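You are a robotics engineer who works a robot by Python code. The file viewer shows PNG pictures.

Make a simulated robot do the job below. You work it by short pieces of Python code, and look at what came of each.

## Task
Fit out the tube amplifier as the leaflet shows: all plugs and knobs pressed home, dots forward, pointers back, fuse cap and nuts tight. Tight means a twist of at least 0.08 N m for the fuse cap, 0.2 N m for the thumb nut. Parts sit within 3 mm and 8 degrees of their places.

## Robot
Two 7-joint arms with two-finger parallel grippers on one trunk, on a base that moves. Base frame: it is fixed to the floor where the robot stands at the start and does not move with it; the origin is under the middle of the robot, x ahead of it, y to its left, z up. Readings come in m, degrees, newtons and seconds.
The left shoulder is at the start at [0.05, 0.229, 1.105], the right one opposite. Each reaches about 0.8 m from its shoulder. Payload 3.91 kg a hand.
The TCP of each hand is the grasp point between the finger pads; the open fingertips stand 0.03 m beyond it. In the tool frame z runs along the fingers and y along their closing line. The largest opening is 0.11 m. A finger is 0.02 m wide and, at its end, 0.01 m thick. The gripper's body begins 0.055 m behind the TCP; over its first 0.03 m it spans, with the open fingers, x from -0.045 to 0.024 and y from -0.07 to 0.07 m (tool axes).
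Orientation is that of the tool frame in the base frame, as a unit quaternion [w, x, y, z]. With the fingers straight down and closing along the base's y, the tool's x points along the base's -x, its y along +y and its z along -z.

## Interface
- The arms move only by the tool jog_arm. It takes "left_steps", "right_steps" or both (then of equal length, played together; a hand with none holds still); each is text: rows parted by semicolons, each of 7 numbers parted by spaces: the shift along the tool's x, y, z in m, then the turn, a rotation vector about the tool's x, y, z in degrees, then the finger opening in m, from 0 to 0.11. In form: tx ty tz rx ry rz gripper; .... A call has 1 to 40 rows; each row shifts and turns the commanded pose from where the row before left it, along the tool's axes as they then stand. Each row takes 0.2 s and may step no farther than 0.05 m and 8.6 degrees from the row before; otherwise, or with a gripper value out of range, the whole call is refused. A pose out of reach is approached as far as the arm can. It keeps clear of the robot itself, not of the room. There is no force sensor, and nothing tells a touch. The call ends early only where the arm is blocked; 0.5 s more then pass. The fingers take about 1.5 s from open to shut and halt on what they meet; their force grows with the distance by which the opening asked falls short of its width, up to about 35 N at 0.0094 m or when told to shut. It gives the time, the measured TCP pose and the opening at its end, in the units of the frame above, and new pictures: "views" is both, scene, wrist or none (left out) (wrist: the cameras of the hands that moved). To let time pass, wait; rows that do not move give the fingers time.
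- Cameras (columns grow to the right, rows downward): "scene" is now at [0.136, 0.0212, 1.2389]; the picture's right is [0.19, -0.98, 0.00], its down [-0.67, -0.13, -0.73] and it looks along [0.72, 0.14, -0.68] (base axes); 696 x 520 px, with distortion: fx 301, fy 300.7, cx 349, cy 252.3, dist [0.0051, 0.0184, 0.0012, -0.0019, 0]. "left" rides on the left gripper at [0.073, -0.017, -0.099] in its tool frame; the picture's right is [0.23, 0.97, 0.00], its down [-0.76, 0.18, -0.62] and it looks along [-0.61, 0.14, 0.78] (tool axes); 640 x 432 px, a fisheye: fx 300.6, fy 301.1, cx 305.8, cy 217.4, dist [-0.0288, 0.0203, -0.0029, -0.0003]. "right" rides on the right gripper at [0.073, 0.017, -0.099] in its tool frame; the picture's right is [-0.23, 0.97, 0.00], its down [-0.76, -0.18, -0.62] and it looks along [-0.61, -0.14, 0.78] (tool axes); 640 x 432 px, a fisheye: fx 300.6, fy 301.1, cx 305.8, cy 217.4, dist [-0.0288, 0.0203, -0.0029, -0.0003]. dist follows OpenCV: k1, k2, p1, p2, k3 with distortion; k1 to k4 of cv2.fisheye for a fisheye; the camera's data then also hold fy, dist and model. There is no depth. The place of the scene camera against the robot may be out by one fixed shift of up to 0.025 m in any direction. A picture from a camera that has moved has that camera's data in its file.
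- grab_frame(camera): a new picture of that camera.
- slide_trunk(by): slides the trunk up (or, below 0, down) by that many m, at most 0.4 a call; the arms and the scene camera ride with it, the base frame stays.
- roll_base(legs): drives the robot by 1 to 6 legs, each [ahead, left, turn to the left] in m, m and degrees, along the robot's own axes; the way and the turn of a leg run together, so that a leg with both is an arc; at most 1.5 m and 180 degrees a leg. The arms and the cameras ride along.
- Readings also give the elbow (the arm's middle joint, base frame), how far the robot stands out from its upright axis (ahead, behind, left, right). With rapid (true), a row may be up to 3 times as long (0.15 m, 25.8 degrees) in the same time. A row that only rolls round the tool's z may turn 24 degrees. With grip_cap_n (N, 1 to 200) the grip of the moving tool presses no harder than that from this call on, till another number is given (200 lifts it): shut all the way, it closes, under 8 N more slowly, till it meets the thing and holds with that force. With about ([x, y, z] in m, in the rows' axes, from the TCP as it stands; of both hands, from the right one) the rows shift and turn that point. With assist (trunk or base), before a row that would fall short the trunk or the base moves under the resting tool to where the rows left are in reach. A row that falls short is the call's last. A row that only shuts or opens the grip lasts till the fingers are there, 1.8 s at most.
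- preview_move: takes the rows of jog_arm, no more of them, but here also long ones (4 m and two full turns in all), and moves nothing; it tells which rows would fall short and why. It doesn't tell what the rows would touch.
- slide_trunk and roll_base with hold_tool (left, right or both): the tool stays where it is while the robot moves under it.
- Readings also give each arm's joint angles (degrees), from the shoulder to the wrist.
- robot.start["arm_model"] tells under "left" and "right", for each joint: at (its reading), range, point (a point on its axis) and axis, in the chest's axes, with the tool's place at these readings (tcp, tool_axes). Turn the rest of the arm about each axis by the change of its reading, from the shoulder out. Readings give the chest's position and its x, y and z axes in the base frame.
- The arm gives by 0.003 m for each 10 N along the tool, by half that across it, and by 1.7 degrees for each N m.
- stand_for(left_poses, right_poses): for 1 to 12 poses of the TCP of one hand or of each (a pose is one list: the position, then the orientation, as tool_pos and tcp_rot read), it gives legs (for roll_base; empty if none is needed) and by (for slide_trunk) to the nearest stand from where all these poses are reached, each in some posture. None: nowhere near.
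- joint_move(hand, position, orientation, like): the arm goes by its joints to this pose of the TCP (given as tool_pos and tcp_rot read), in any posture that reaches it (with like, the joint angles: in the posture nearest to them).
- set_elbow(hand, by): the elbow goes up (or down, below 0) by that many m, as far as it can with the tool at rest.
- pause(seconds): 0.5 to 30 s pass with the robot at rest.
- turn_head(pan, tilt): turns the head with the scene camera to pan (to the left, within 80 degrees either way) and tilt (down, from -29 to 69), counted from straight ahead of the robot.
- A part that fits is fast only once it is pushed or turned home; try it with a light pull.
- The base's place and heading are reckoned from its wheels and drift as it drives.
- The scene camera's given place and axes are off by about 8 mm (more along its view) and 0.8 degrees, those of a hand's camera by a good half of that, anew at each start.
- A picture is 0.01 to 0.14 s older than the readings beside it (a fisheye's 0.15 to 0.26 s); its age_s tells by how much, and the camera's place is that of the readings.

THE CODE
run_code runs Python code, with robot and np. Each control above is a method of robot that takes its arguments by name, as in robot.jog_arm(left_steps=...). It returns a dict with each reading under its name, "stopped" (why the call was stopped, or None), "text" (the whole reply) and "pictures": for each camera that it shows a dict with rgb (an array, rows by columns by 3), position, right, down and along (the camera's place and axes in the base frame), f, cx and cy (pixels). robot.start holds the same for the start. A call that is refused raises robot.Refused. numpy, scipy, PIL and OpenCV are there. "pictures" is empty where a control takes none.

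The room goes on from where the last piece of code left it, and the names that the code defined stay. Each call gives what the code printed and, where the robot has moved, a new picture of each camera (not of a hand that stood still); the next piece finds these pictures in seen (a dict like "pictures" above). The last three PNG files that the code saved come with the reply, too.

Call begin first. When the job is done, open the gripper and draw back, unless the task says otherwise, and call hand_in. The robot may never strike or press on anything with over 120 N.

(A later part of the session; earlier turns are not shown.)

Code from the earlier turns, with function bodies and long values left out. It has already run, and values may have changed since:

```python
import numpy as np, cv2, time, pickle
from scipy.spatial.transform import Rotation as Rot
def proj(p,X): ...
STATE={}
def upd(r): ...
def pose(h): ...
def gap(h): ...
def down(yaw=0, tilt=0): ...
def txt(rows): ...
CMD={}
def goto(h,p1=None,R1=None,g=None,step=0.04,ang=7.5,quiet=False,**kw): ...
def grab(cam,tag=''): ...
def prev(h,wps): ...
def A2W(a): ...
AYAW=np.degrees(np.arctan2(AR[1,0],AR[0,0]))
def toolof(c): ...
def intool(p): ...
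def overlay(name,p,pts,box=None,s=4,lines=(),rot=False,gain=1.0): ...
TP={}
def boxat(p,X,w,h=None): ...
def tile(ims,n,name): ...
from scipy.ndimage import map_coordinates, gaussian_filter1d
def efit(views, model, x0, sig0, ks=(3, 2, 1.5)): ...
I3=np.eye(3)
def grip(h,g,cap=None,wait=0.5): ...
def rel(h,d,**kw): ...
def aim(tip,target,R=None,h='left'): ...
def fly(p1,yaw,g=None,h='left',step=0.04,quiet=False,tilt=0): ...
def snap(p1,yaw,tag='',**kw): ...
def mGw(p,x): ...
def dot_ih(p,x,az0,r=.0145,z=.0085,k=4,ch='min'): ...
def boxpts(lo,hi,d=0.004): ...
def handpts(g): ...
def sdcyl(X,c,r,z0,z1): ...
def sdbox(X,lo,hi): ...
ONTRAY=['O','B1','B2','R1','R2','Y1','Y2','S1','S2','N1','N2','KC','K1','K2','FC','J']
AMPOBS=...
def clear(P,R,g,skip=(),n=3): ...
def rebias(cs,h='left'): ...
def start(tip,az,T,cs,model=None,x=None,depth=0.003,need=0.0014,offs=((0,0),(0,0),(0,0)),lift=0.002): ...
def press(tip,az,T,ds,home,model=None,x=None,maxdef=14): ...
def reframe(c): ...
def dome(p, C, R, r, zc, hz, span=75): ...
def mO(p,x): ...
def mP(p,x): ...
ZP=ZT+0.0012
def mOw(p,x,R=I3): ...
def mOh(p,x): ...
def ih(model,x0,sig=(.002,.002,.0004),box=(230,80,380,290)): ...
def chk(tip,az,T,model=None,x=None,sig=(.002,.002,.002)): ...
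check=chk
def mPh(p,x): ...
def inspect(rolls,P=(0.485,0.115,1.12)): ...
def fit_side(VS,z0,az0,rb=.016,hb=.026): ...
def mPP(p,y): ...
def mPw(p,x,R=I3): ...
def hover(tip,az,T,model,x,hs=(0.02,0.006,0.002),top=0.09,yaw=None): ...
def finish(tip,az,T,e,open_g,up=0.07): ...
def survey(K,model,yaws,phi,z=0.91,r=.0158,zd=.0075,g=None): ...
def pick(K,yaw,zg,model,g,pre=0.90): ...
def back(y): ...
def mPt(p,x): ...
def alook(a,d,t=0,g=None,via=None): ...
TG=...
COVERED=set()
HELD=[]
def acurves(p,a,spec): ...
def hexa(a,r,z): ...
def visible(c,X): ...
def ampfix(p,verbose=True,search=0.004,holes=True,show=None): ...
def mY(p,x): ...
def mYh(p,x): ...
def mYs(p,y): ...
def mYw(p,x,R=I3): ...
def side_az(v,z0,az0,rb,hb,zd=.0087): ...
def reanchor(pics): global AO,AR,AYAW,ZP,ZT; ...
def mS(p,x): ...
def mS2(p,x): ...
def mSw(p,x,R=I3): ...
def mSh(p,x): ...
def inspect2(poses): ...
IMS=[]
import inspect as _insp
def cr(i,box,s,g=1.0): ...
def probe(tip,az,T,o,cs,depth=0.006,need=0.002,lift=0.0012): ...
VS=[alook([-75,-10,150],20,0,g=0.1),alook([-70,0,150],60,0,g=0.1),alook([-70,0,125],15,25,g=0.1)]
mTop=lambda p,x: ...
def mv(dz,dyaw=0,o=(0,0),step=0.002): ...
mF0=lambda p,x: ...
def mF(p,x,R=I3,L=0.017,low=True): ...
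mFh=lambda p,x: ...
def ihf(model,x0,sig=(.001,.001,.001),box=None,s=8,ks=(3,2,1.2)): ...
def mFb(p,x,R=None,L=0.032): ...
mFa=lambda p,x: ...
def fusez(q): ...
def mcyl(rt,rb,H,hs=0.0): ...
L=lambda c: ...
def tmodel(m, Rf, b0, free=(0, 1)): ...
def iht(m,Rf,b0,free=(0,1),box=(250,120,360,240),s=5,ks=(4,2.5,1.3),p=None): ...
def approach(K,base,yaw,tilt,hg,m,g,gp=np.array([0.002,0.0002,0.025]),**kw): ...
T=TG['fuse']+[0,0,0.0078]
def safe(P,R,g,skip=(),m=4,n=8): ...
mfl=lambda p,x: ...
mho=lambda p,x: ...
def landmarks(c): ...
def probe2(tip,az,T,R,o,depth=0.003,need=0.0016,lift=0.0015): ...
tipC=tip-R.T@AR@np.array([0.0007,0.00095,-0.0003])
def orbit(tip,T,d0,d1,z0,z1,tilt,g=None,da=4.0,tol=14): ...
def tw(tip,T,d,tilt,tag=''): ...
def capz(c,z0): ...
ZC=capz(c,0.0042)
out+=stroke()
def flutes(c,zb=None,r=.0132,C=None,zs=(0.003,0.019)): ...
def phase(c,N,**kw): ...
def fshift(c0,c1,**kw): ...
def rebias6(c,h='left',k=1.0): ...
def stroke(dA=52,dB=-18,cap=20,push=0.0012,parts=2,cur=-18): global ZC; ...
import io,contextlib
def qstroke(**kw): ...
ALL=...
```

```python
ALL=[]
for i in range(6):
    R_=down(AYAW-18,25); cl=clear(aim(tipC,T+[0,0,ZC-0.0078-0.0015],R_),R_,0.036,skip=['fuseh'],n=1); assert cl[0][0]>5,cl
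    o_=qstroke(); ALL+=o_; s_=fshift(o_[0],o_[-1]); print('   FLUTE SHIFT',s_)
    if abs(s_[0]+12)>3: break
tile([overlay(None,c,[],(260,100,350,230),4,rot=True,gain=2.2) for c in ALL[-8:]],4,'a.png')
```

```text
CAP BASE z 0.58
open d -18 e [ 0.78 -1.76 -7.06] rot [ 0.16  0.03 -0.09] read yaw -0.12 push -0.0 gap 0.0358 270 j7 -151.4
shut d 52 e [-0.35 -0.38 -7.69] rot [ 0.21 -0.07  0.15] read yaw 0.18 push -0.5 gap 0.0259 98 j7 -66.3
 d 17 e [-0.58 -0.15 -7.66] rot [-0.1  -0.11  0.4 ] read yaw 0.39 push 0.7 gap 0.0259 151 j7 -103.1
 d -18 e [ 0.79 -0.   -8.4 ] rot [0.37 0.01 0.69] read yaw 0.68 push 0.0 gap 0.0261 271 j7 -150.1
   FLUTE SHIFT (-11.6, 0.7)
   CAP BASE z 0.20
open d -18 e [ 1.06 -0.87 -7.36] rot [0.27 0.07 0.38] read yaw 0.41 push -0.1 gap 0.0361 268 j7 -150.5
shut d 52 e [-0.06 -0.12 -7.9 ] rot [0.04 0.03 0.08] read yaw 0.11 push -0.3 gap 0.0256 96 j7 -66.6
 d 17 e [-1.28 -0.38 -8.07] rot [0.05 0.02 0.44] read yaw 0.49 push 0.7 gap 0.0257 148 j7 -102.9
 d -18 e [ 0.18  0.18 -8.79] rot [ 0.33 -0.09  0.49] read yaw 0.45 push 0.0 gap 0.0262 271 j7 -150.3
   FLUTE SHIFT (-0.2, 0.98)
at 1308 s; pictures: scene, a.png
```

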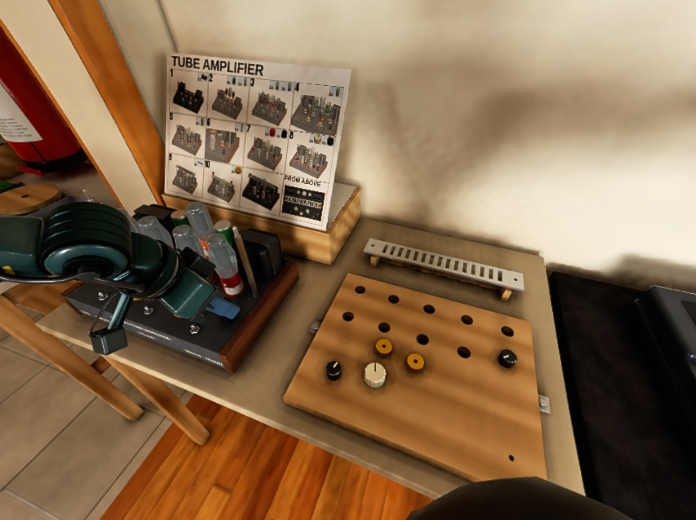

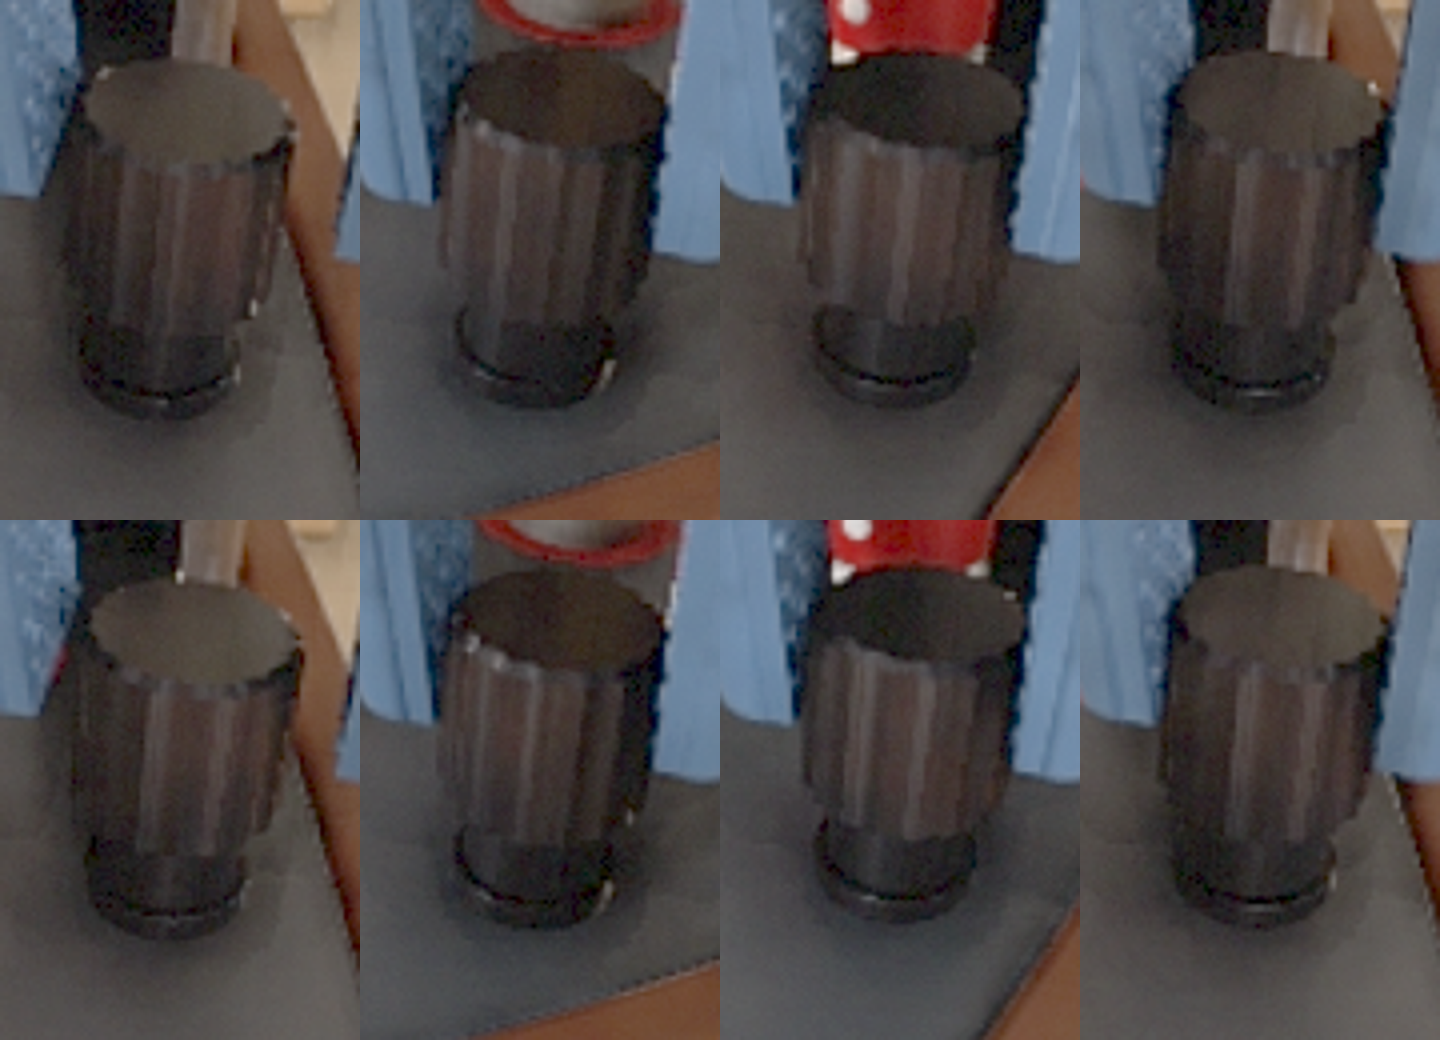

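```python
c,e,r1=tw(tipC,T,-18,25,'loaded')
grip('left',0.036,wait=0.9); c,e,r2=tw(tipC,T,-18,25,'open'); print('spring-back deg',(r1-r2).round(2),'-> N m %.2f'%((r1-r2)[2]/1.7),'cap z',capz(c,ZC)*1000)
z=ZC-0.0078
orbit(tipC,T,-18,15,z,z+0.01,25,da=6); HELD.clear()
AMPOBS['fuseh']=((-.06,-.136),[(.009,-.02,.002),(.0135,0,.024)])
c,e,r=tw(tipC,T,15,25,'free'); 
rel('left',[-0.02,0,0.07],quiet=True,step=0.02); print(STATE['chest position'])
VS=[alook([-100,-98,75],20,10,g=0.06),alook([-100,0,110],20,0)]
tile([overlay(None,q,[],boxat(q,A2W(TG[n]+[0,0,-.008]),50),10,rot=True,gain=1.6) for q,n in ((c,'shR'),(VS[0],'shR'),(VS[0],'shM'),(VS[1],'shM'),(VS[1],'shL'),(VS[1],'shR'))],3,'a.png')
```

```text
loaded d -18 e [ 0.1   0.2  -8.75] rot [ 0.3  -0.08  0.41] read yaw 0.43 push 0.1 gap 0.0262 268 j7 -150.4
gap 0.0359
open d -18 e [ 0.49 -1.33 -8.68] rot [ 0.27 -0.05  0.38] read yaw 0.45 push 0.1 gap 0.0359 254 j7 -150.1
spring-back deg [ 0.03 -0.03  0.03] -> N m 0.02 cap z 0.32926673855393823
free d 15 e [ 0.03 -0.88  2.47] rot [0.19 0.06 0.08] read yaw 0.04 push 0.1 gap 0.0359 179 j7 -106.7
[0.2127, 0.0202, 1.113]
used [] 205 med 0.19 dx [ 0.7  0.1 -2.3] [ 0.12 -0.03  0.15]
Traceback (most recent call last):
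  File "code162", line 8, in <module>
    VS=[alook([-100,-98,75],20,10,g=0.06),alook([-100,0,110],20,0)]
                                          ~~~~~^^^^^^^^^^^^^^^^^^^
  File "code76", line 12, in alook
    cl=clear(p0+(P-p0)*s,R0@Rot.from_rotvec(rv*s).as_matrix(),max(g,GRIP['left']),n=1); assert cl[0][0]>5,(s,cl)
                                                                                               ^^^^^^^^^^
AssertionError: (np.float64(0.6), [(np.float64(2.5), 'finger', 'yR')])
at 1315 s; pictures: scene, left
```

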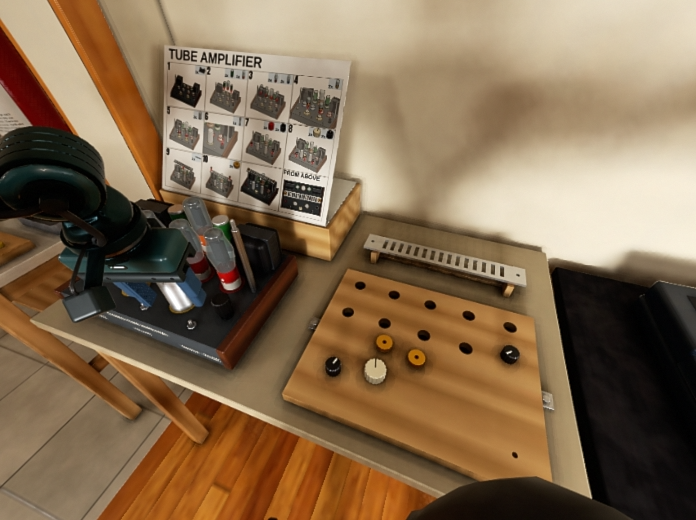

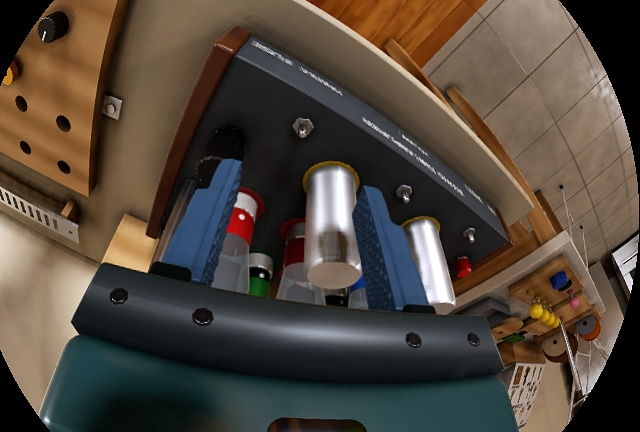

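```python
z=ZC-0.0078
R=down(AYAW+15,25); P=aim(tipC,T+[-0.01,0,z+0.05],R); print(safe(P,R,0.06)); goto('left',P,R,g=0.036,quiet=True,step=0.015)
P=aim(tipC,T+[0,0,z+0.02],R); goto('left',P,R,quiet=True,step=0.01); HELD[:]=[]
c,e,r=tw(tipC,T,15,25,'free'); rebias6(c,k=1.0)
orbit(tipC,T,15,15,z,z,25); c0,e,r=tw(tipC,T,15,25,'free'); rebias6(c0,k=0.5)
def ryaw(d,tilt):
    return np.degrees(Rot.from_matrix(pose('left')[1]@down(AYAW+d,tilt).T).as_rotvec())[2]
orbit(tipC,T,15,40,z,z,25,da=6); c,e,r=tw(tipC,T,40,25,'free')
HELD[:]=[([-.014,-.0135,.008],[.023,.0135,.044])]
grip('left',0.0,cap=35,wait=1.1); c,e,r=tw(tipC,T,40,25,'shut')
for d0,d1 in ((40,36),(36,32),(32,26),(26,20),(20,15)):
    orbit(tipC,T,d0,d1,z,z,25,da=2.5); print(d1,'lag %.2f'%ryaw(d1,25),gap('left'))
c1,e,r1=tw(tipC,T,15,25,'loaded'); grip('left',0.036,wait=0.9); c2_,e,r2=tw(tipC,T,15,25,'open'); print('spring-back',(r1-r2).round(2),'lag now %.2f'%ryaw(15,25),'flutes',fshift(c0,c2_),'z',capz(c2_,ZC)*1000)
```

```text
(np.float64(9.4), 'finger', 'yR')
free d 15 e [-0.21 -1.8  11.15] rot [ 0.31 -0.11  0.07] read yaw -0.00 push -1.3 gap 0.0362 230 j7 -108.4
free d 15 e [-0.45  1.21 -6.45] rot [-0.22  0.2  -0.01] read yaw -0.04 push 1.2 gap 0.0362 161 j7 -108.4
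free d 40 e [-0.2  -0.08 -6.32] rot [-0.23 -0.14 -0.02] read yaw -0.01 push 1.3 gap 0.0362 131 j7 -80.5
gap 0.0255
shut d 40 e [ 0.13  0.14 -6.69] rot [-0.19 -0.13 -0.02] read yaw -0.02 push 0.9 gap 0.0255 99 j7 -80.5
36 lag 0.83 0.026
32 lag 0.47 0.026
26 lag 0.39 0.0257
20 lag 0.40 0.0254
15 lag 0.64 0.0254
loaded d 15 e [-2.23 -0.71 -6.6 ] rot [-0.44 -0.01  0.57] read yaw 0.55 push 1.0 gap 0.0255 153 j7 -107.1
gap 0.0363
open d 15 e [-0.61  1.14 -6.71] rot [0.04 0.24 0.04] read yaw -0.04 push 0.9 gap 0.0363 151 j7 -108.0
spring-back [-0.48 -0.25  0.53] lag now -0.07 flutes (0.5, 0.89) z 0.1807600469174182
at 1330 s; pictures: scene, left
```

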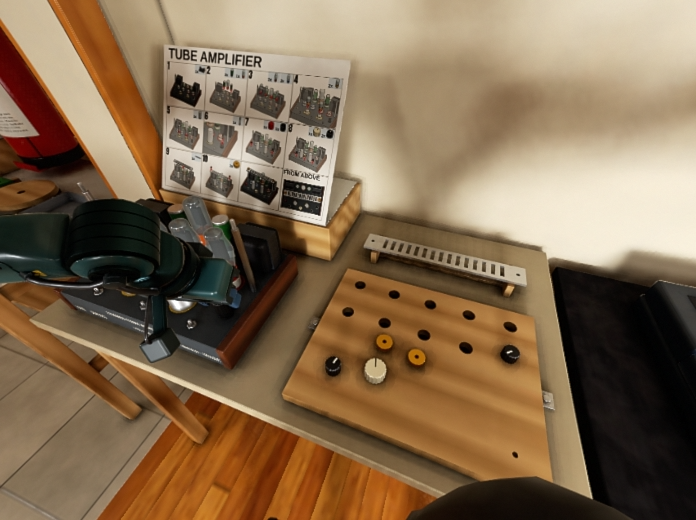

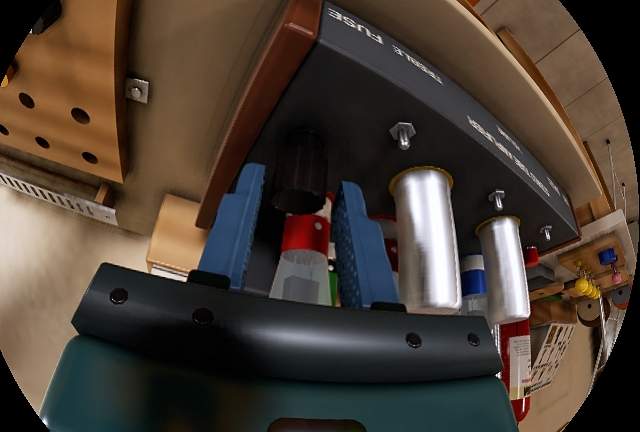

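```python
HELD.clear(); rel('left',[0,0,0.03],quiet=True,step=0.01); rel('left',[-0.04,0,0.05],quiet=True,step=0.02)
VS=[alook([-125,-98,70],20,10,g=0.06)]
alook([-135,-50,110],20,10)
VS+=[alook([-125,0,60],20,10),alook([-120,0,60],20,35)]
alook([-140,50,110],25,10)
VS+=[alook([-125,98,70],25,10)]
tile([overlay(None,q,[],boxat(q,A2W(TG[n]+[0,0,-.008]),44),11,rot=True,gain=1.5,lines=acurves(q,TG[n],[('c',.003,-.0025,-180,180)]) if i>3 else []) for i,(q,n) in enumerate(((VS[0],'shR'),(VS[1],'shM'),(VS[2],'shM'),(VS[3],'shL'))*2)],4,'a.png')
```

```text
NOTE ['left hand out of reach, approached as far as the arm can: row 4 (row 4: joint 4 at its end (1 is at the shoulder); short by 0.009 m and 0.0 degrees)']
time: 1332.5
left_tool_pos: [0.5672, 0.2977, 0.927]
left_tcp_rot: [0.215, -0.048, 0.975, 0.012]
left_finger_gap: 0.0363
left_joint angles: [76.6, 79.7, -78.2, 143.8, -116.1, 82.7, -109.1]
left_elbow: [0.3405, 0.5549, 1.0943]
left hand out of reach, approached as far as the arm can: row 4 (row 4: joint 4 at its end (1 is at the shoulder); short by 0.009 m and 0.0 degrees)
right_tool_pos: [0.5388, -0.362, 1.0396]
right_tcp_rot: [0.088, 0.002, 0.996, 0.0]
right_finger_gap: 0.1098
right_joint angles: [163.7, 91.2, -137.1, 126.3, -80.8, 103.8, -143.2]
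right_elbow: [0.2765, -0.5181, 1.1114]
left joints allow a turn about the tool's z of: [60.0, -280.0]
trunk travel left (down, up): [-0.326, 0.177]
robot x, y, heading: [0.2134, 0.0194, -0.2]
stands out: [0.377, 0.295, 0.591, 0.601]
chest position: [0.2136, 0.0196, 1.1074]
chest axes: [[1.0, -0.0022, -0.0001], [0.0022, 1.0, 0.0], [0.0001, 0.0, 1
cmd [0.5606 0.2983 0.9322] err (array([ 6.6295, -0.5523, -5.1668]), array([0.1457, 0.1361, 0.1549]))
Traceback (most recent call last):
  File "code164", line 1, in <module>
    HELD.clear(); rel('left',[0,0,0.03],quiet=True,step=0.01); rel('left',[-0.04,0,0.05],quiet=True,step=0.02)
                                                               ~~~^^^^^^^^^^^^^^^^^^^^^^^^^^^^^^^^^^^^^^^^^^^^
  File "code30", line 5, in rel
    def rel(h,d,**kw): return goto(h,CMD[h][0]+np.asarray(d,float),**kw)
                              ~~~~^^^^^^^^^^^^^^^^^^^^^^^^^^^^^^^^^^^^^^
Short
at 1333 s; pictures: scene, left
```

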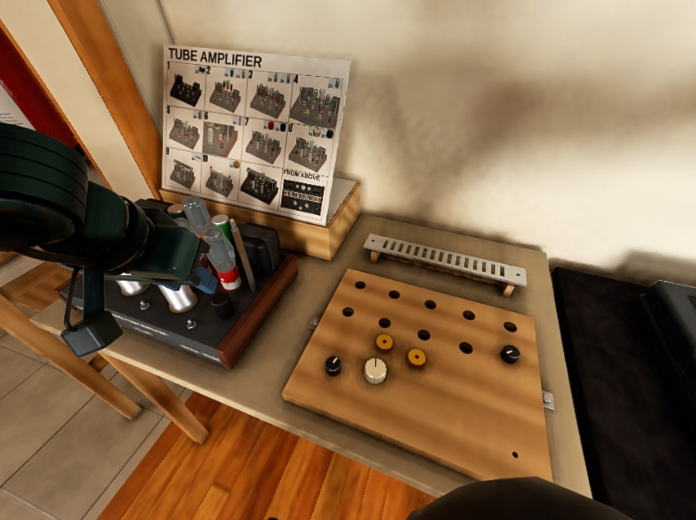

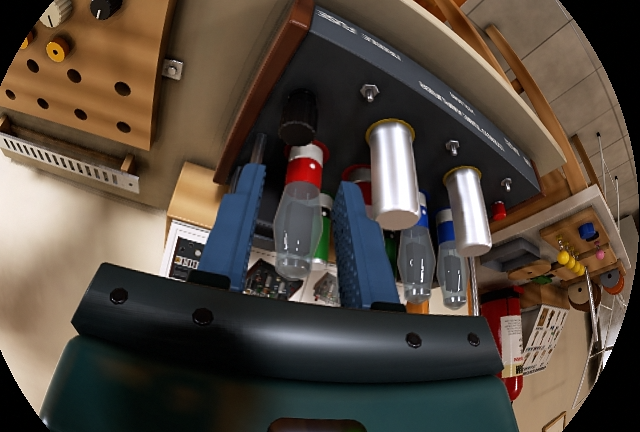

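```python
goto('left',A2W([-0.105,-0.125,0.12]),down(AYAW+20,0),quiet=True,step=0.02); upd(robot.pause(seconds=0.5)); c=ampfix(grab('left'),ks=(5,3,2,1.2),w0=(0.002,0.003)); rebias6(c)
VS=[alook([-105,-105,45],20,0,g=0.036)]
alook([-110,-105,115],20,0); alook([-110,0,115],20,0)
VS+=[alook([-100,0,45],20,0),alook([-105,0,45],20,15)]
alook([-110,0,115],20,0); alook([-110,100,115],25,0)
VS+=[alook([-105,103,50],25,0)]
tile([overlay(None,q,[],boxat(q,A2W(TG[n]+[0,0,-.008]),44),11,rot=True,gain=1.5,lines=acurves(q,TG[n],[('c',.003,-.0025,-180,180)]) if i>3 else []) for i,(q,n) in enumerate(((VS[0],'shR'),(VS[1],'shM'),(VS[2],'shM'),(VS[3],'shL'))*2)],4,'a.png')
```

```text
used [] 212 med 0.17 dx [-0.1  1.6 -1.2] [-0.17 -0.09  0.01]
used [] 114 med 0.19 dx [ 0.5  0.5 -0.8] [-0.13  0.05  0.01]
used [] 184 med 0.19 dx [ 1.1 -0.5 -1.3] [ 0.13 -0.06  0.05]
used [] 252 med 0.18 dx [ 0.   0.8 -0.5] [-0.05 -0.12  0.05]
Traceback (most recent call last):
  File "code165", line 4, in <module>
    VS+=[alook([-100,0,45],20,0),alook([-105,0,45],20,15)]
         ~~~~~^^^^^^^^^^^^^^^^^^
  File "code76", line 8, in alook
    cl=clear(P,R,g,n=1); assert cl[0][0]>8,cl
                                ^^^^^^^^^^
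AssertionError: [(np.float64(7.9), 'finger', 'yR')]
at 1341 s; pictures: scene, left
```

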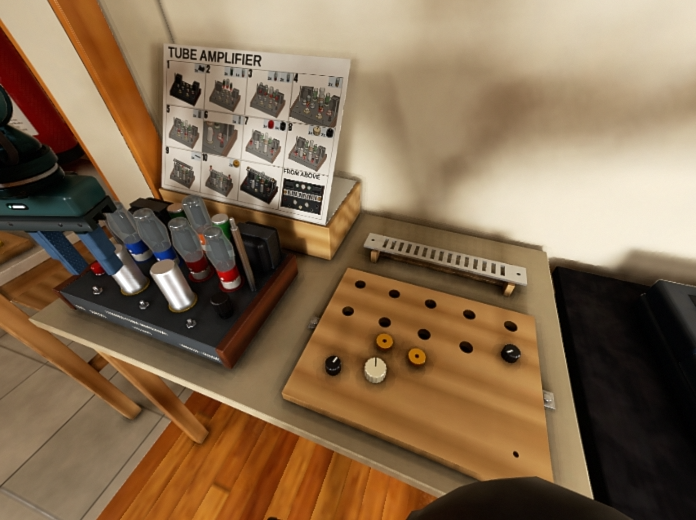

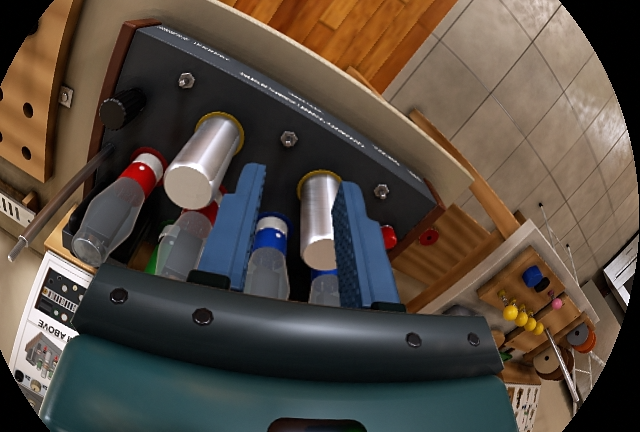

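```python
gpK=np.array([0.001,0.0002,0.025])
for n,g in (('shL',0.031),('shM',0.040),('shR',0.031)):
  for t in (0,10,15,20):
    row=[]
    for d in range(-30,51,10):
        R=down(AYAW+d,t); P=A2W(TG[n]+[0,0,-0.002])-R@gpK; cl=clear(P,R,g,n=3); cl=[q for q in cl if q[2]!='chassis'][0]; row.append('%d:%.0f%s'%(d,cl[0],cl[2]))
    print(n,t,row)
VS+=[alook([-106,0,50],12,12)]
alook([-115,0,115],20,0); alook([-115,100,115],25,0)
VS+=[alook([-112,106,50],25,5)]
tile([overlay(None,q,[],boxat(q,A2W(TG[n]+[0,0,-.008]),44),11,rot=True,gain=1.5,lines=acurves(q,TG[n],[('c',.003,-.0025,-180,180)]) if i>2 else []) for i,(q,n) in enumerate(((VS[0],'shR'),(VS[1],'shM'),(VS[2],'shL'))*2)],3,'a.png')
```

```text
shL 0 ['-30:12yL', '-20:10yL', '-10:4yL', '0:-0yL', '10:-2yL', '20:-2yL', '30:-2yL', '40:-2yL', '50:-2yL']
shL 10 ['-30:16lamp', '-20:15lamp', '-10:12yL', '0:8yL', '10:2yL', '20:-0yL', '30:-1yL', '40:-2yL', '50:-4yL']
shL 15 ['-30:16lamp', '-20:14lamp', '-10:12yL', '0:9yL', '10:6yL', '20:2yL', '30:-0yL', '40:-2yL', '50:-4yL']
shL 20 ['-30:16lamp', '-20:14lamp', '-10:12yL', '0:9yL', '10:7yL', '20:4yL', '30:2yL', '40:-1yL', '50:-4yL']
shM 0 ['-30:-2yL', '-20:-2yL', '-10:-2yL', '0:-2yR', '10:-2yR', '20:-2yR', '30:-2yR', '40:-3r1', '50:-2yR']
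shM 10 ['-30:-2yL', '-20:-1yL', '-10:2yL', '0:6yR', '10:1yR', '20:-1yR', '30:-2yR', '40:-4yR', '50:-6yR']
shM 15 ['-30:-1yL', '-20:0yL', '-10:4yL', '0:8yR', '10:4yR', '20:0yR', '30:-1yR', '40:-3yR', '50:-6yR']
shM 20 ['-30:-1yL', '-20:2yL', '-10:5yL', '0:8yR', '10:5yR', '20:2yR', '30:-1yR', '40:-3yR', '50:-6yR']
shR 0 ['-30:-1yR', '-20:-2yR', '-10:-2yR', '0:-0yR', '10:4yR', '20:4fuseh', '30:5fuseh', '40:6fuseh', '50:-3r2']
shR 10 ['-30:-1yR', '-20:-0yR', '-10:3yR', '0:8yR', '10:9fuseh', '20:6fuseh', '30:5fuseh', '40:6fuseh', '50:6fuseh']
shR 15 ['-30:-0yR', '-20:2yR', '-10:6yR', '0:10yR', '10:11fuseh', '20:7fuseh', '30:6fuseh', '40:6fuseh', '50:6fuseh']
shR 20 ['-30:2yR', '-20:5yR', '-10:7yR', '0:10yR', '10:11fuseh', '20:8fuseh', '30:6fuseh', '40:6fuseh', '50:6fuseh']
used [] 205 med 0.17 dx [ 0.1  0.5 -1. ] [-0.08 -0.03  0.01]
used [] 248 med 0.18 dx [ 0.2  0.9 -0.6] [-0.09 -0.05  0.09]
used [] 308 med 0.17 dx [ 0.3  0.8 -0. ] [-0.25  0.06  0.04]
used [] 201 med 0.19 dx [ 0.2  1.  -0.8] [-0.17  0.06 -0.03]
at 1348 s; pictures: scene, left, a.png
```

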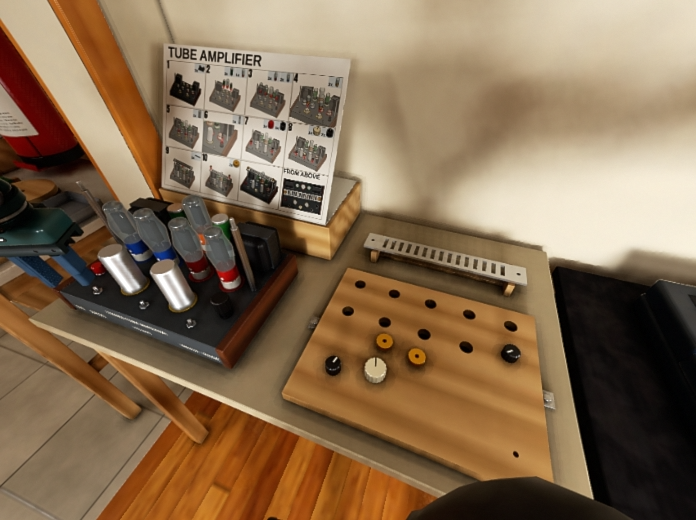

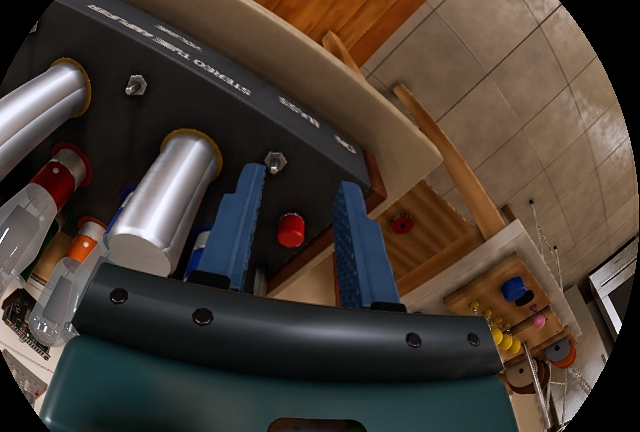

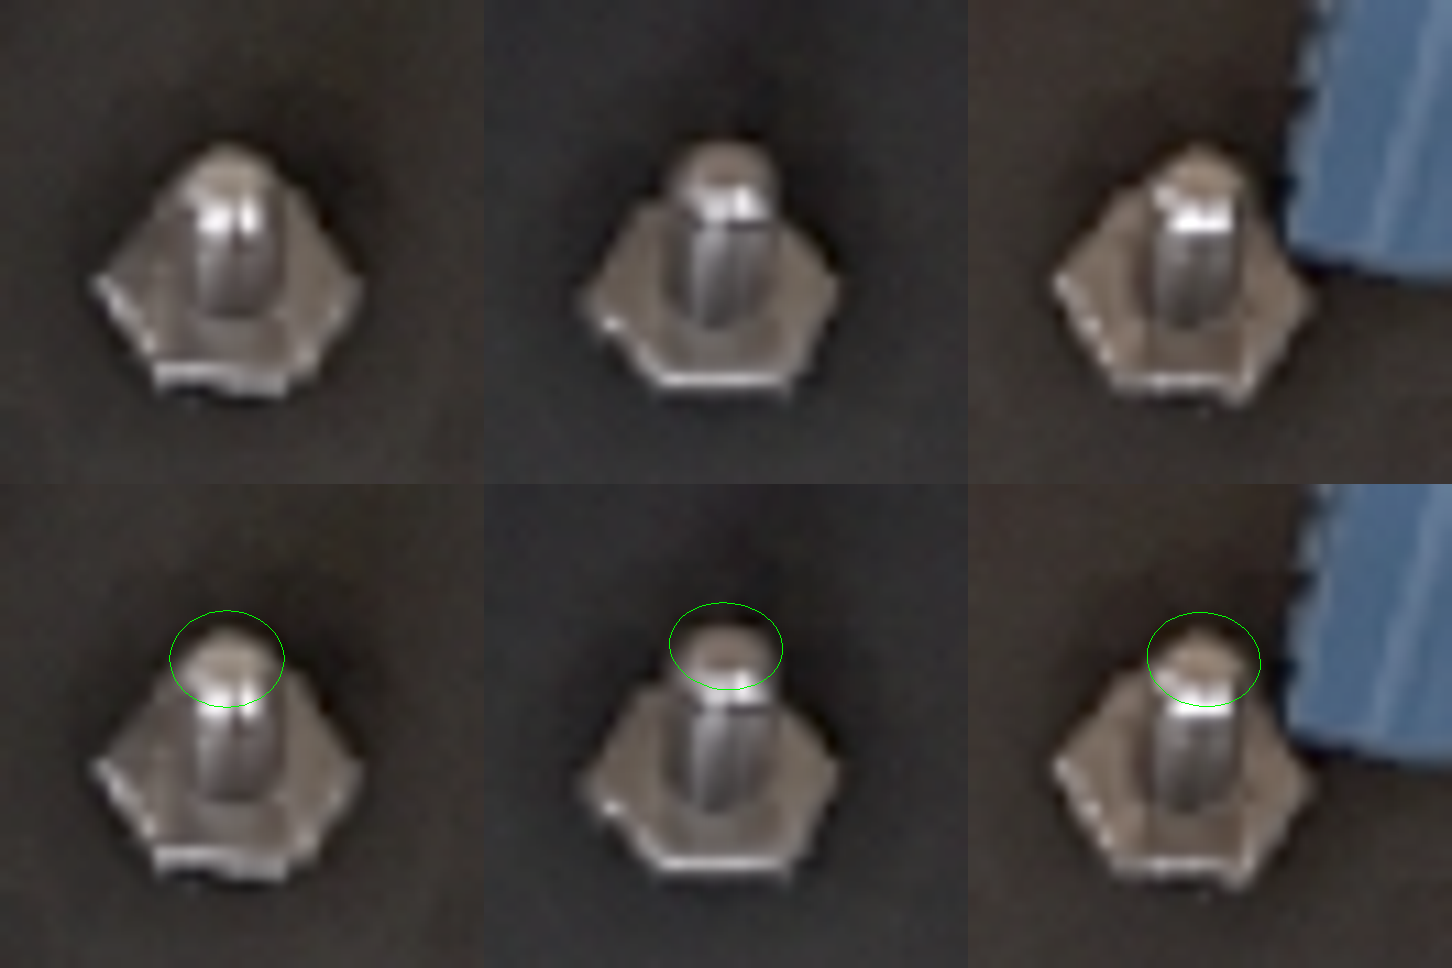

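```python
def ptr(c,Ctop,Rp,r,dark=False):
    a=np.arange(0,360,1.0); A,Q=np.meshgrid(np.radians(a),np.linspace(0.35*r,0.82*r,14))
    X=Ctop+np.stack([Q*np.cos(A),Q*np.sin(A),0*A],-1).reshape(-1,3)@Rp.T; uv=proj(c,X)
    g=map_coordinates(c['rgb'].astype(float).mean(2),[uv[:,1],uv[:,0]],order=1).reshape(A.shape)
    if dark: g=-g
    g=g-np.median(g); m=g.mean(0); j=int(np.argmax(gaussian_filter1d(m,3,mode='wrap'))); d=(a-a[j]+180)%360-180
    w=np.clip(g-0.35*g[:,j].mean(),0,None)*(np.abs(d)<30)[None]; per=(w*d).sum(1)/(w.sum(1)+1e-9)
    # straight line through the bar's middle points
    q=Q[:,0]; y=q*np.sin(np.radians(per)); xq=q*np.cos(np.radians(per)); k=np.polyfit(xq,y,1)
    return round(float((a[j]+np.mean(per)+180)%360-180),1),round(float((a[j]+np.degrees(np.arctan(k[0]))+180)%360-180),1)
for n,d,t in (('shM',0,18),('shR',6,15)):
    R=down(AYAW+d,t); print(n,end=' '); prev('left',[(A2W([-.115,.1,.13]),down(15,0)),(A2W(TG[n]+[0,0,0.11])-R@gpK,R),(A2W(TG[n]+[0,0,-0.012])-R@gpK,R)])
rel('left',[0,0,0.08],quiet=True,step=0.02); fly([0.56,0.3,1.02],15,quiet=True); fly([0.57,0.12,0.98],0,g=0.07,quiet=True)
VK=[snap([0.585,0.08,0.85],0,quiet=True),snap([0.585,0.08,0.85],-45,quiet=True),snap([0.62,-0.13,0.85],-30,quiet=True),snap([0.63,-0.14,0.85],-70,quiet=True)]
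mKC=mcyl(.0155,.0158,.018); mK=mcyl(.011,.0118,.018); KP={}
for k,m,vs,r,dk in (('KC',mKC,VK[:2],.0155,True),('K1',mK,VK[:2],.011,False),('K2',mK,VK[2:],.011,False)):
    xx,inf=efit(vs,m,[TP[k][0],TP[k][1],ZP],[.003,.003,.0005],ks=(4,2.5,1.5)); KP[k]=xx; print(k,(xx*1000).round(2),inf['med'])
    for c in vs:
        x1,_=efit([c],lambda p,y:m(p,np.r_[y,xx[2]]),xx[:2],[.002,.002]); print('   ',(x1*1000).round(2),ptr(c,np.r_[x1,xx[2]+.018],I3,r,dk))
tile([overlay(None,c,[],boxat(c,KP[k]+[0,0,.01],90),5,rot=True,gain=1.4,lines=m(c,KP[k])) for k,m,c in (('KC',mKC,VK[0]),('K1',mK,VK[1]),('K2',mK,VK[2]))],3,'a.png')
```

```text
shM every row is in reach
shR every row is in reach
KC [571.93  49.89 759.25] 0.26
    [571.94  49.88] (5.2, 6.2)
    [571.93  49.9 ] (5.1, 6.2)
K1 [567.1  113.66 759.71] 0.24
    [567.02 113.65] (-24.5, -22.7)
    [567.15 113.69] (-25.7, -21.1)
K2 [ 640.03 -154.31  757.53] 0.25
    [ 639.95 -154.31] (121.4, 120.1)
    [ 640.23 -154.28] (123.1, 119.8)
at 1362 s; pictures: scene, left, a.png
```

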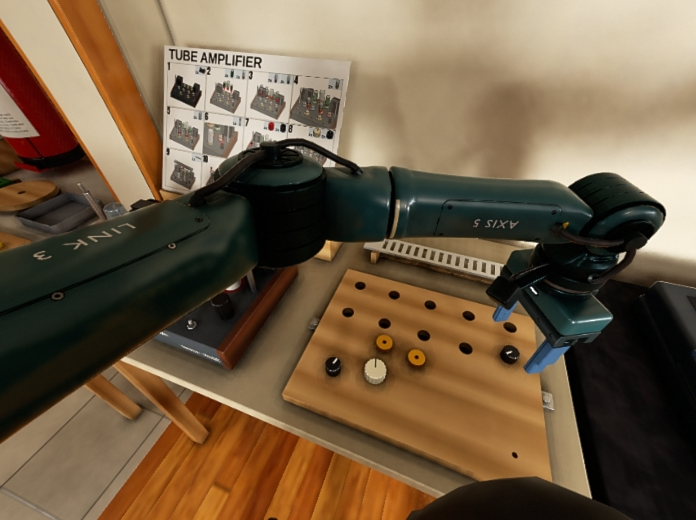

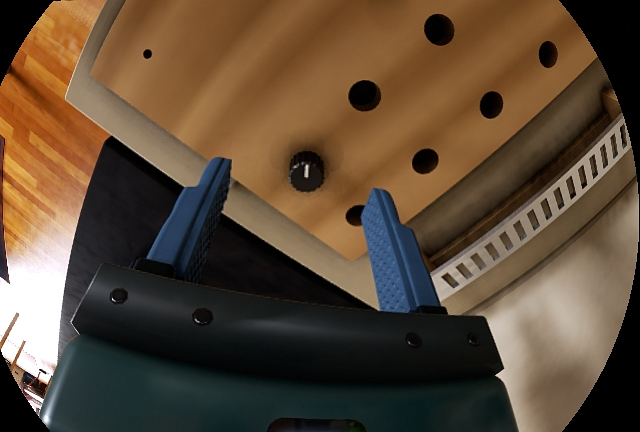

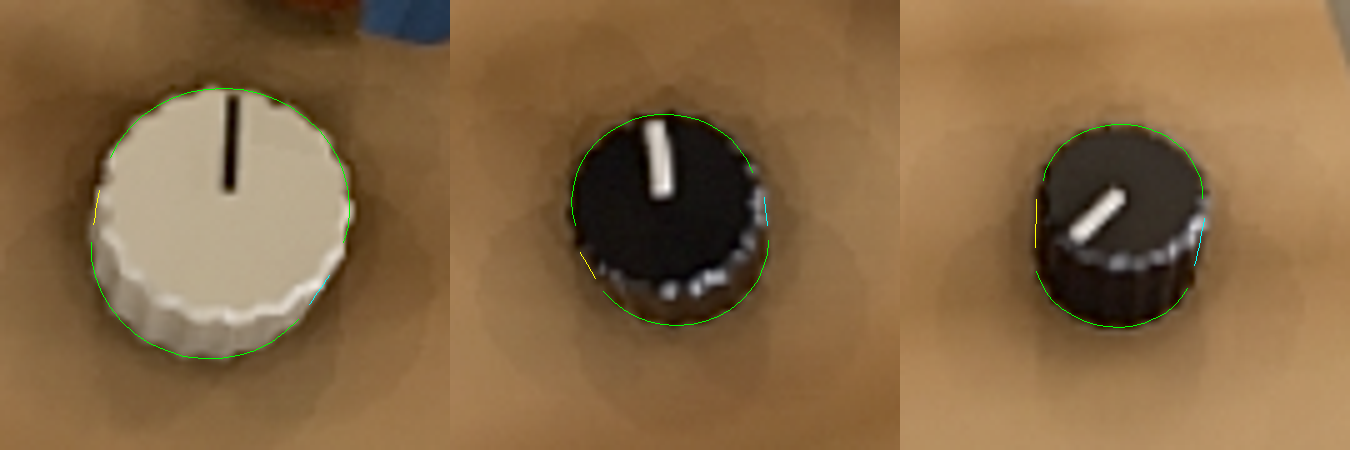

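```python
gp0=np.array([0.0,0.0002,0.025])
for t in (0,5):
    row=[]
    for d in range(-55,-19,5):
        R=down(AYAW+d,t); P=A2W(TG['shL']+[0,0,-0.003])-R@gp0; cl=clear(P,R,0.031,n=3); cl=[q for q in cl if q[2]!='chassis'][0]; row.append('%d:%.0f%s'%(d,cl[0],cl[2]))
    print(t,row)
B=np.r_[KP['K2'][:2],0.7585]; TP['K2'][:2]=B[:2]
prev('left',[([0.62,-0.14,0.86],down(10)),(B+[0,0,.09],down(88)),(B+[0,0,.036],down(88))])
```

```text
0 ['-55:-6b1', '-50:-3b1', '-45:1b1', '-40:7b1', '-35:12yL', '-30:12yL', '-25:12yL', '-20:11yL']
5 ['-55:-0b1', '-50:2b1', '-45:8b1', '-40:14b1', '-35:15yL', '-30:15yL', '-25:15yL', '-20:15yL']
every row is in reach
at 1362 s; pictures: scene
```

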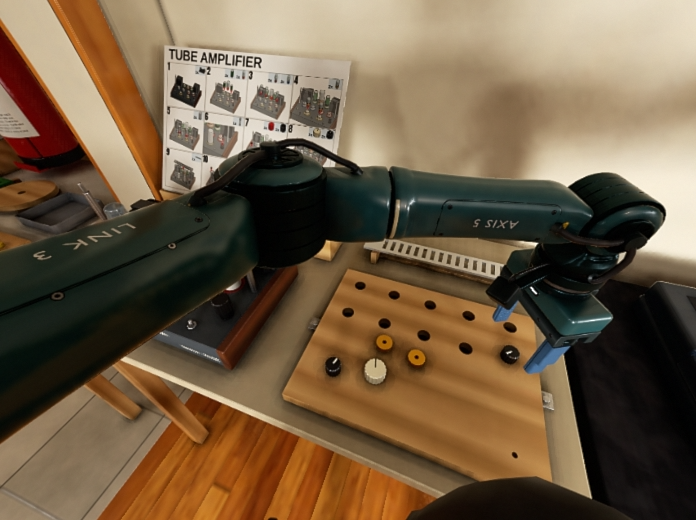

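```python
IMS.clear()
fly([0.63,-0.145,0.86],10,g=0.04,quiet=True); fly(B+[0,0,.09],94,quiet=True)
Rf,b=approach('K2',B,94,0,0.0115,mK,0.04,gp=gp0)
grip('left',0.0,cap=35,wait=1.3); p,b=iht(mK,Rf,b)
rel('left',[0,0,0.03],step=0.005,quiet=True); p,b=iht(mK,Rf,b); ONTRAY.remove('K2')
def ptr_ih(p,b,Rf,r,dark=False):
    # pointer's azimuth against the hand's forward direction (left positive)
    up=Rf[:,2]; ey=np.array([0,1.,0]); fw=np.cross(ey,up); Rp=np.c_[fw,ey,up]
    return ptr(intool(p),b+up*0.018,Rp,r,dark)
print(ptr_ih(p,b,Rf,.011)); tile(IMS,4,'a.png')
```

```text
[(np.float64(6.8), 'finger', 'tray'), (np.float64(91.8), 'body', 'tray'), (np.float64(115.3), 'body', 'N2')]
in hand [-0.14  0.04 36.27] shift [-0.14 -0.16] 0.29 34 gap 0.0406
gap 0.0227
in hand [-2.11  0.53 36.27] shift [-1.96  0.5 ] 0.3 50 gap 0.0227
in hand [-2.12  0.39 36.27] shift [-0.01 -0.15] 0.32 49 gap 0.0227
(25.8, 29.0)
at 1375 s; pictures: scene, left, a.png
```

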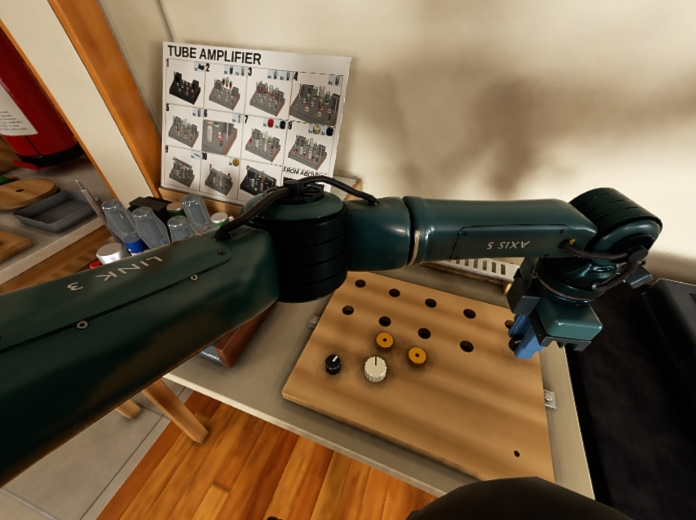

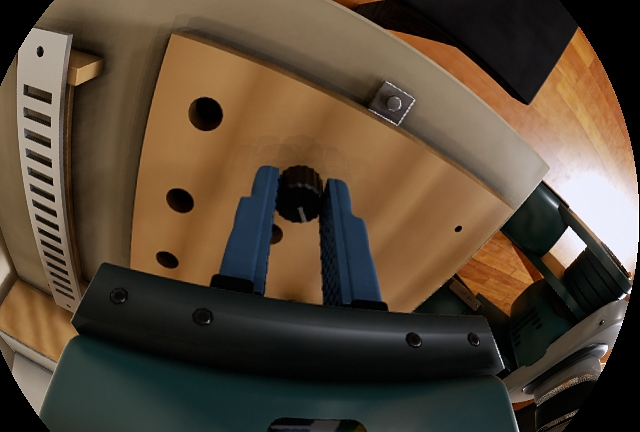

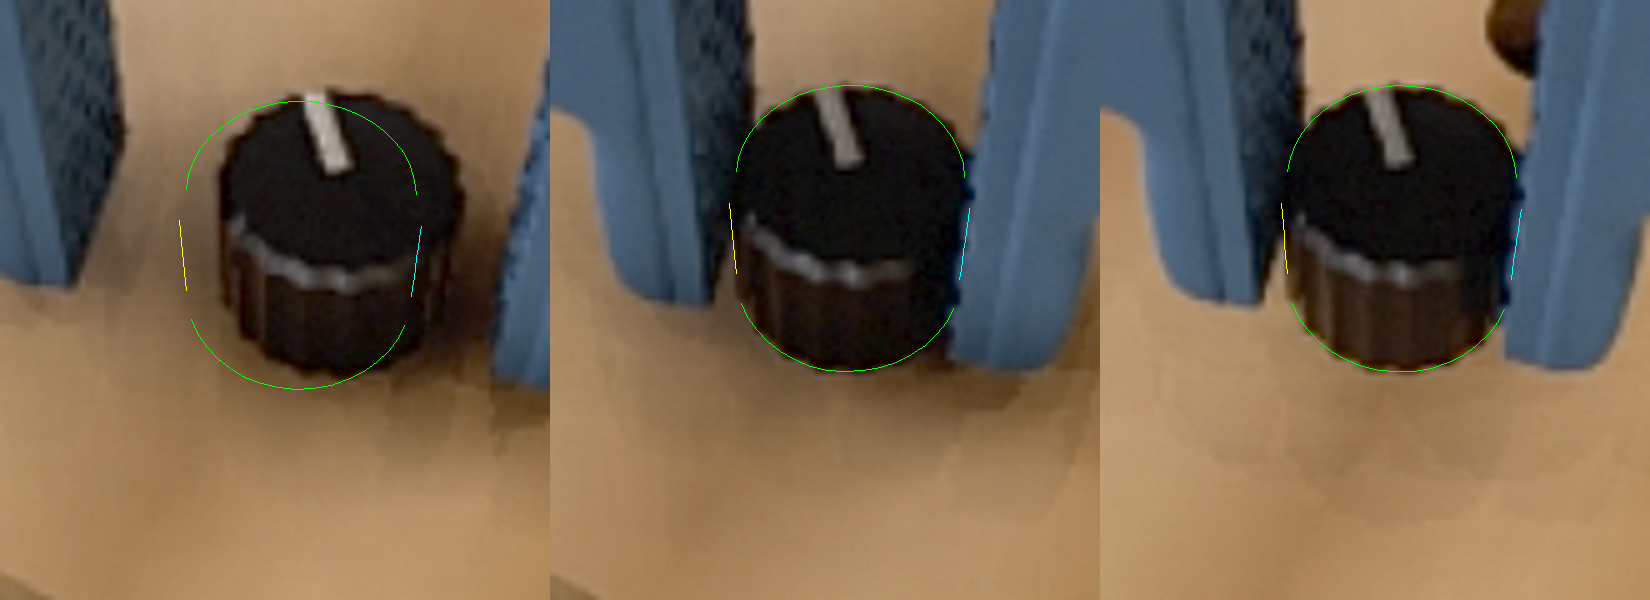

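```python
IMS.clear()
fly([0.60,-0.05,0.97],94,quiet=True); fly([0.56,0.15,1.03],120,quiet=True); fly([0.56,0.35,1.05],220,quiet=True); fly([0.58,0.52,1.05],322)
az=-27.3; R=down(AYAW+az); tip=b.copy(); T=TG['shL']+[0,0,-0.003]; HELD[:]=[(.014,.017,.038)]; cs=[]
for hh in (0.10,0.03,0.008):
    P=aim(tip,T+[0,0,hh],R); print(safe(P,R,0.023)); goto('left',P,R,quiet=True,step=0.02 if hh>0.05 else 0.01)
    if hh<0.05: p,c,e=check(tip,az,T); cs.append(c); print(c['n'],c['rms'],p['q']); rebias6(c,k=0.8 if hh>0.02 else 0.5)
p,b2=iht(mK,Rf,b,p=p); print(ptr_ih(p,b,Rf,.011))
tile(IMS+[overlay(None,c,[],(250,90,360,240),4,rot=True,gain=2.0,lines=acurves(c,TG['shL'],[('c',.003,-.003,-180,180)]))],3,'a.png')
```

```text
at [0.5808 0.5181 1.0503] yaw 322.0 q [101.9, 84.8, -78.3, 96.0, -86.6, 113.8, 153.8]
(np.float64(45.8), 'finger', 'yL')
(np.float64(18.6), 'body', 'postL')
tip-target mm [-0.5   0.35 29.53] yaw err -0.34 lean [ 0.29 -0.11] | cmd-actual z 0.5
114 0.1606645876726143 [82.4, 85.3, -88.5, 92.9, -91.2, 84.2, 150.7]
(np.float64(18.5), 'body', 'postL')
tip-target mm [-0.07  1.29  8.97] yaw err 0.20 lean [ 0.26 -0.16] | cmd-actual z -1.0
91 0.14991045188291396 [80.1, 84.6, -89.6, 92.0, -91.5, 80.7, 151.0]
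in hand [-2.03  0.68 36.27] shift [0.08 0.29] 0.48 51 gap 0.0227
(22.4, 27.4)
at 1390 s; pictures: scene, left, a.png
```

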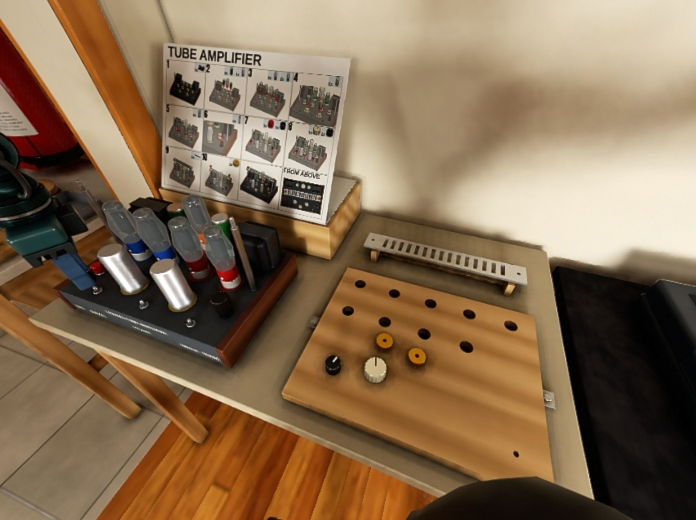

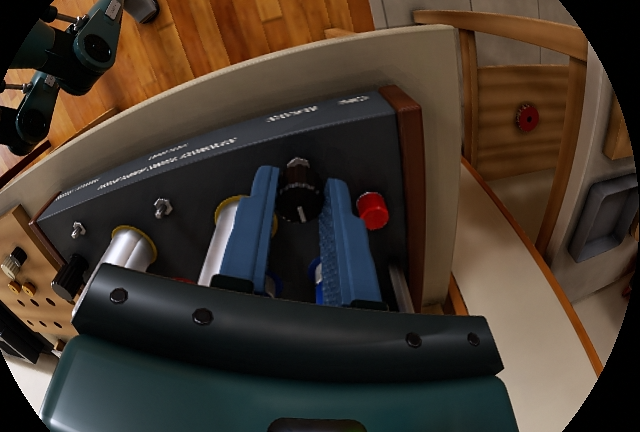

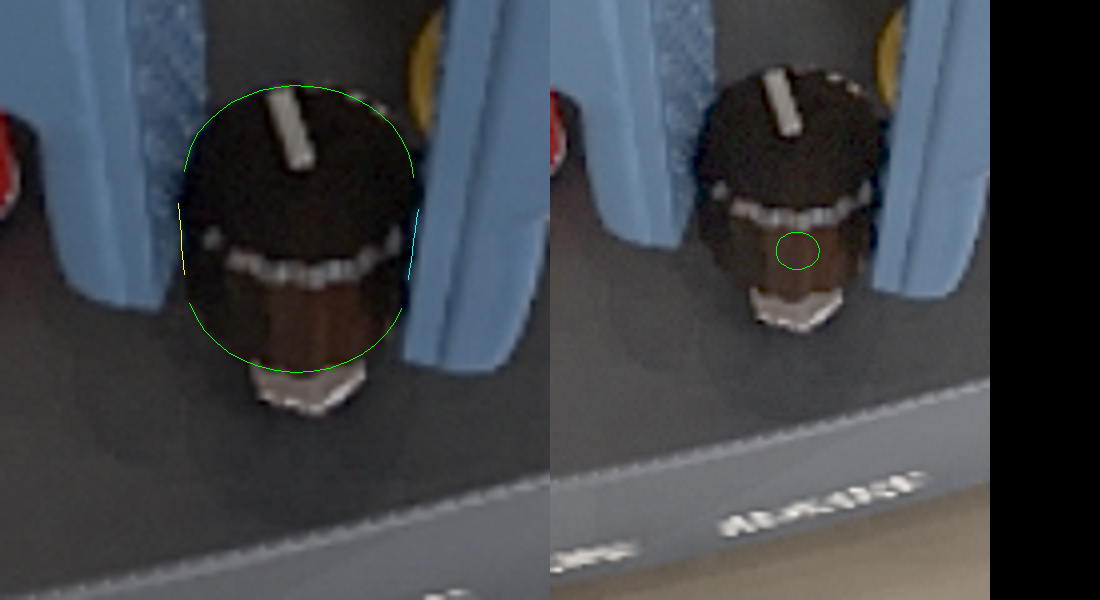

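```python
tip=np.array([-0.0021,0.0003,0.0363]); az=-26.5; R=down(AYAW+az); COVERED.add('shL')
ok,e,c=probe2(tip,az,T,R,(0,0),depth=0.004,need=0.0025,lift=0.003); print(ok,c['n'],c['dx'].round(4))
```

```text
tip-target mm [-0.59 -0.5   3.37] yaw err -0.03 lean [0.12 0.28] | cmd-actual z -0.4
tip-target mm [-0.44 -0.42 -2.95] yaw err -0.04 lean [0.05 0.25] | cmd-actual z -1.1
  => at [-0.44 -0.42 -2.95] dlean [-0.07 -0.03]
True 79 [ 0.0006  0.0018  0.0003 -0.0002  0.0002  0.0002]
at 1394 s; pictures: scene, left
```

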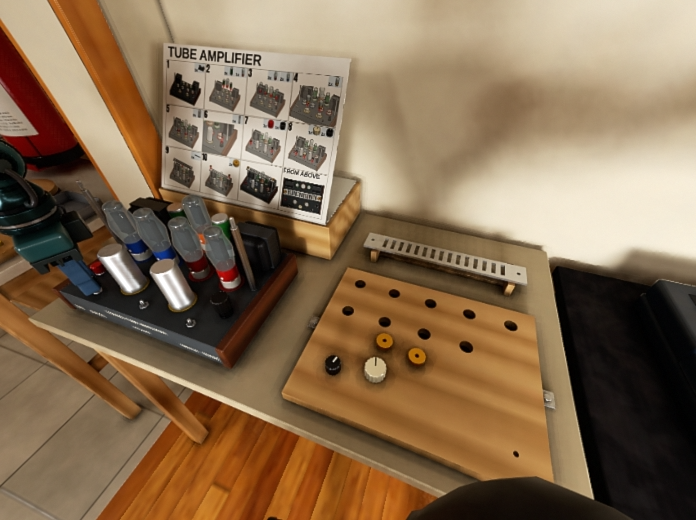

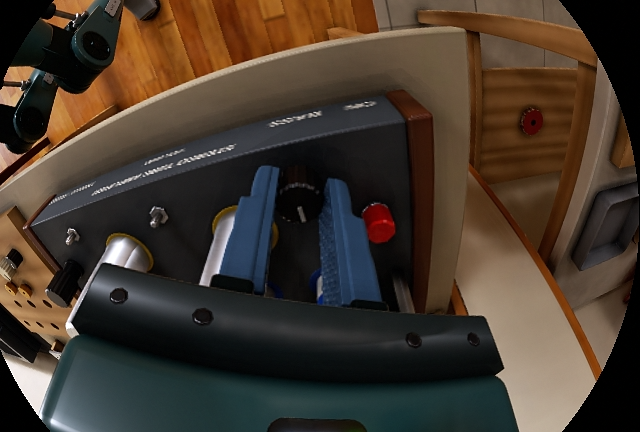

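```python
cs2=[]
for hh in (-0.006,-0.008,-0.010,-0.012,-0.014):
    goto('left',aim(tip,T+[0,0,hh],R),R,quiet=True,step=0.001,tol=14); p,c,e=check(tip,az,T); cs2.append(c)
    if e[2]-hh>0.0025: break
tile([overlay(None,c,[],(260,140,345,240),4,rot=True,gain=2.0) for c in cs2],5,'a.png')
```

```text
tip-target mm [-0.22 -0.5  -3.19] yaw err -0.04 lean [-0.03  0.25] | cmd-actual z -2.8
at 1395 s; pictures: scene, a.png
```

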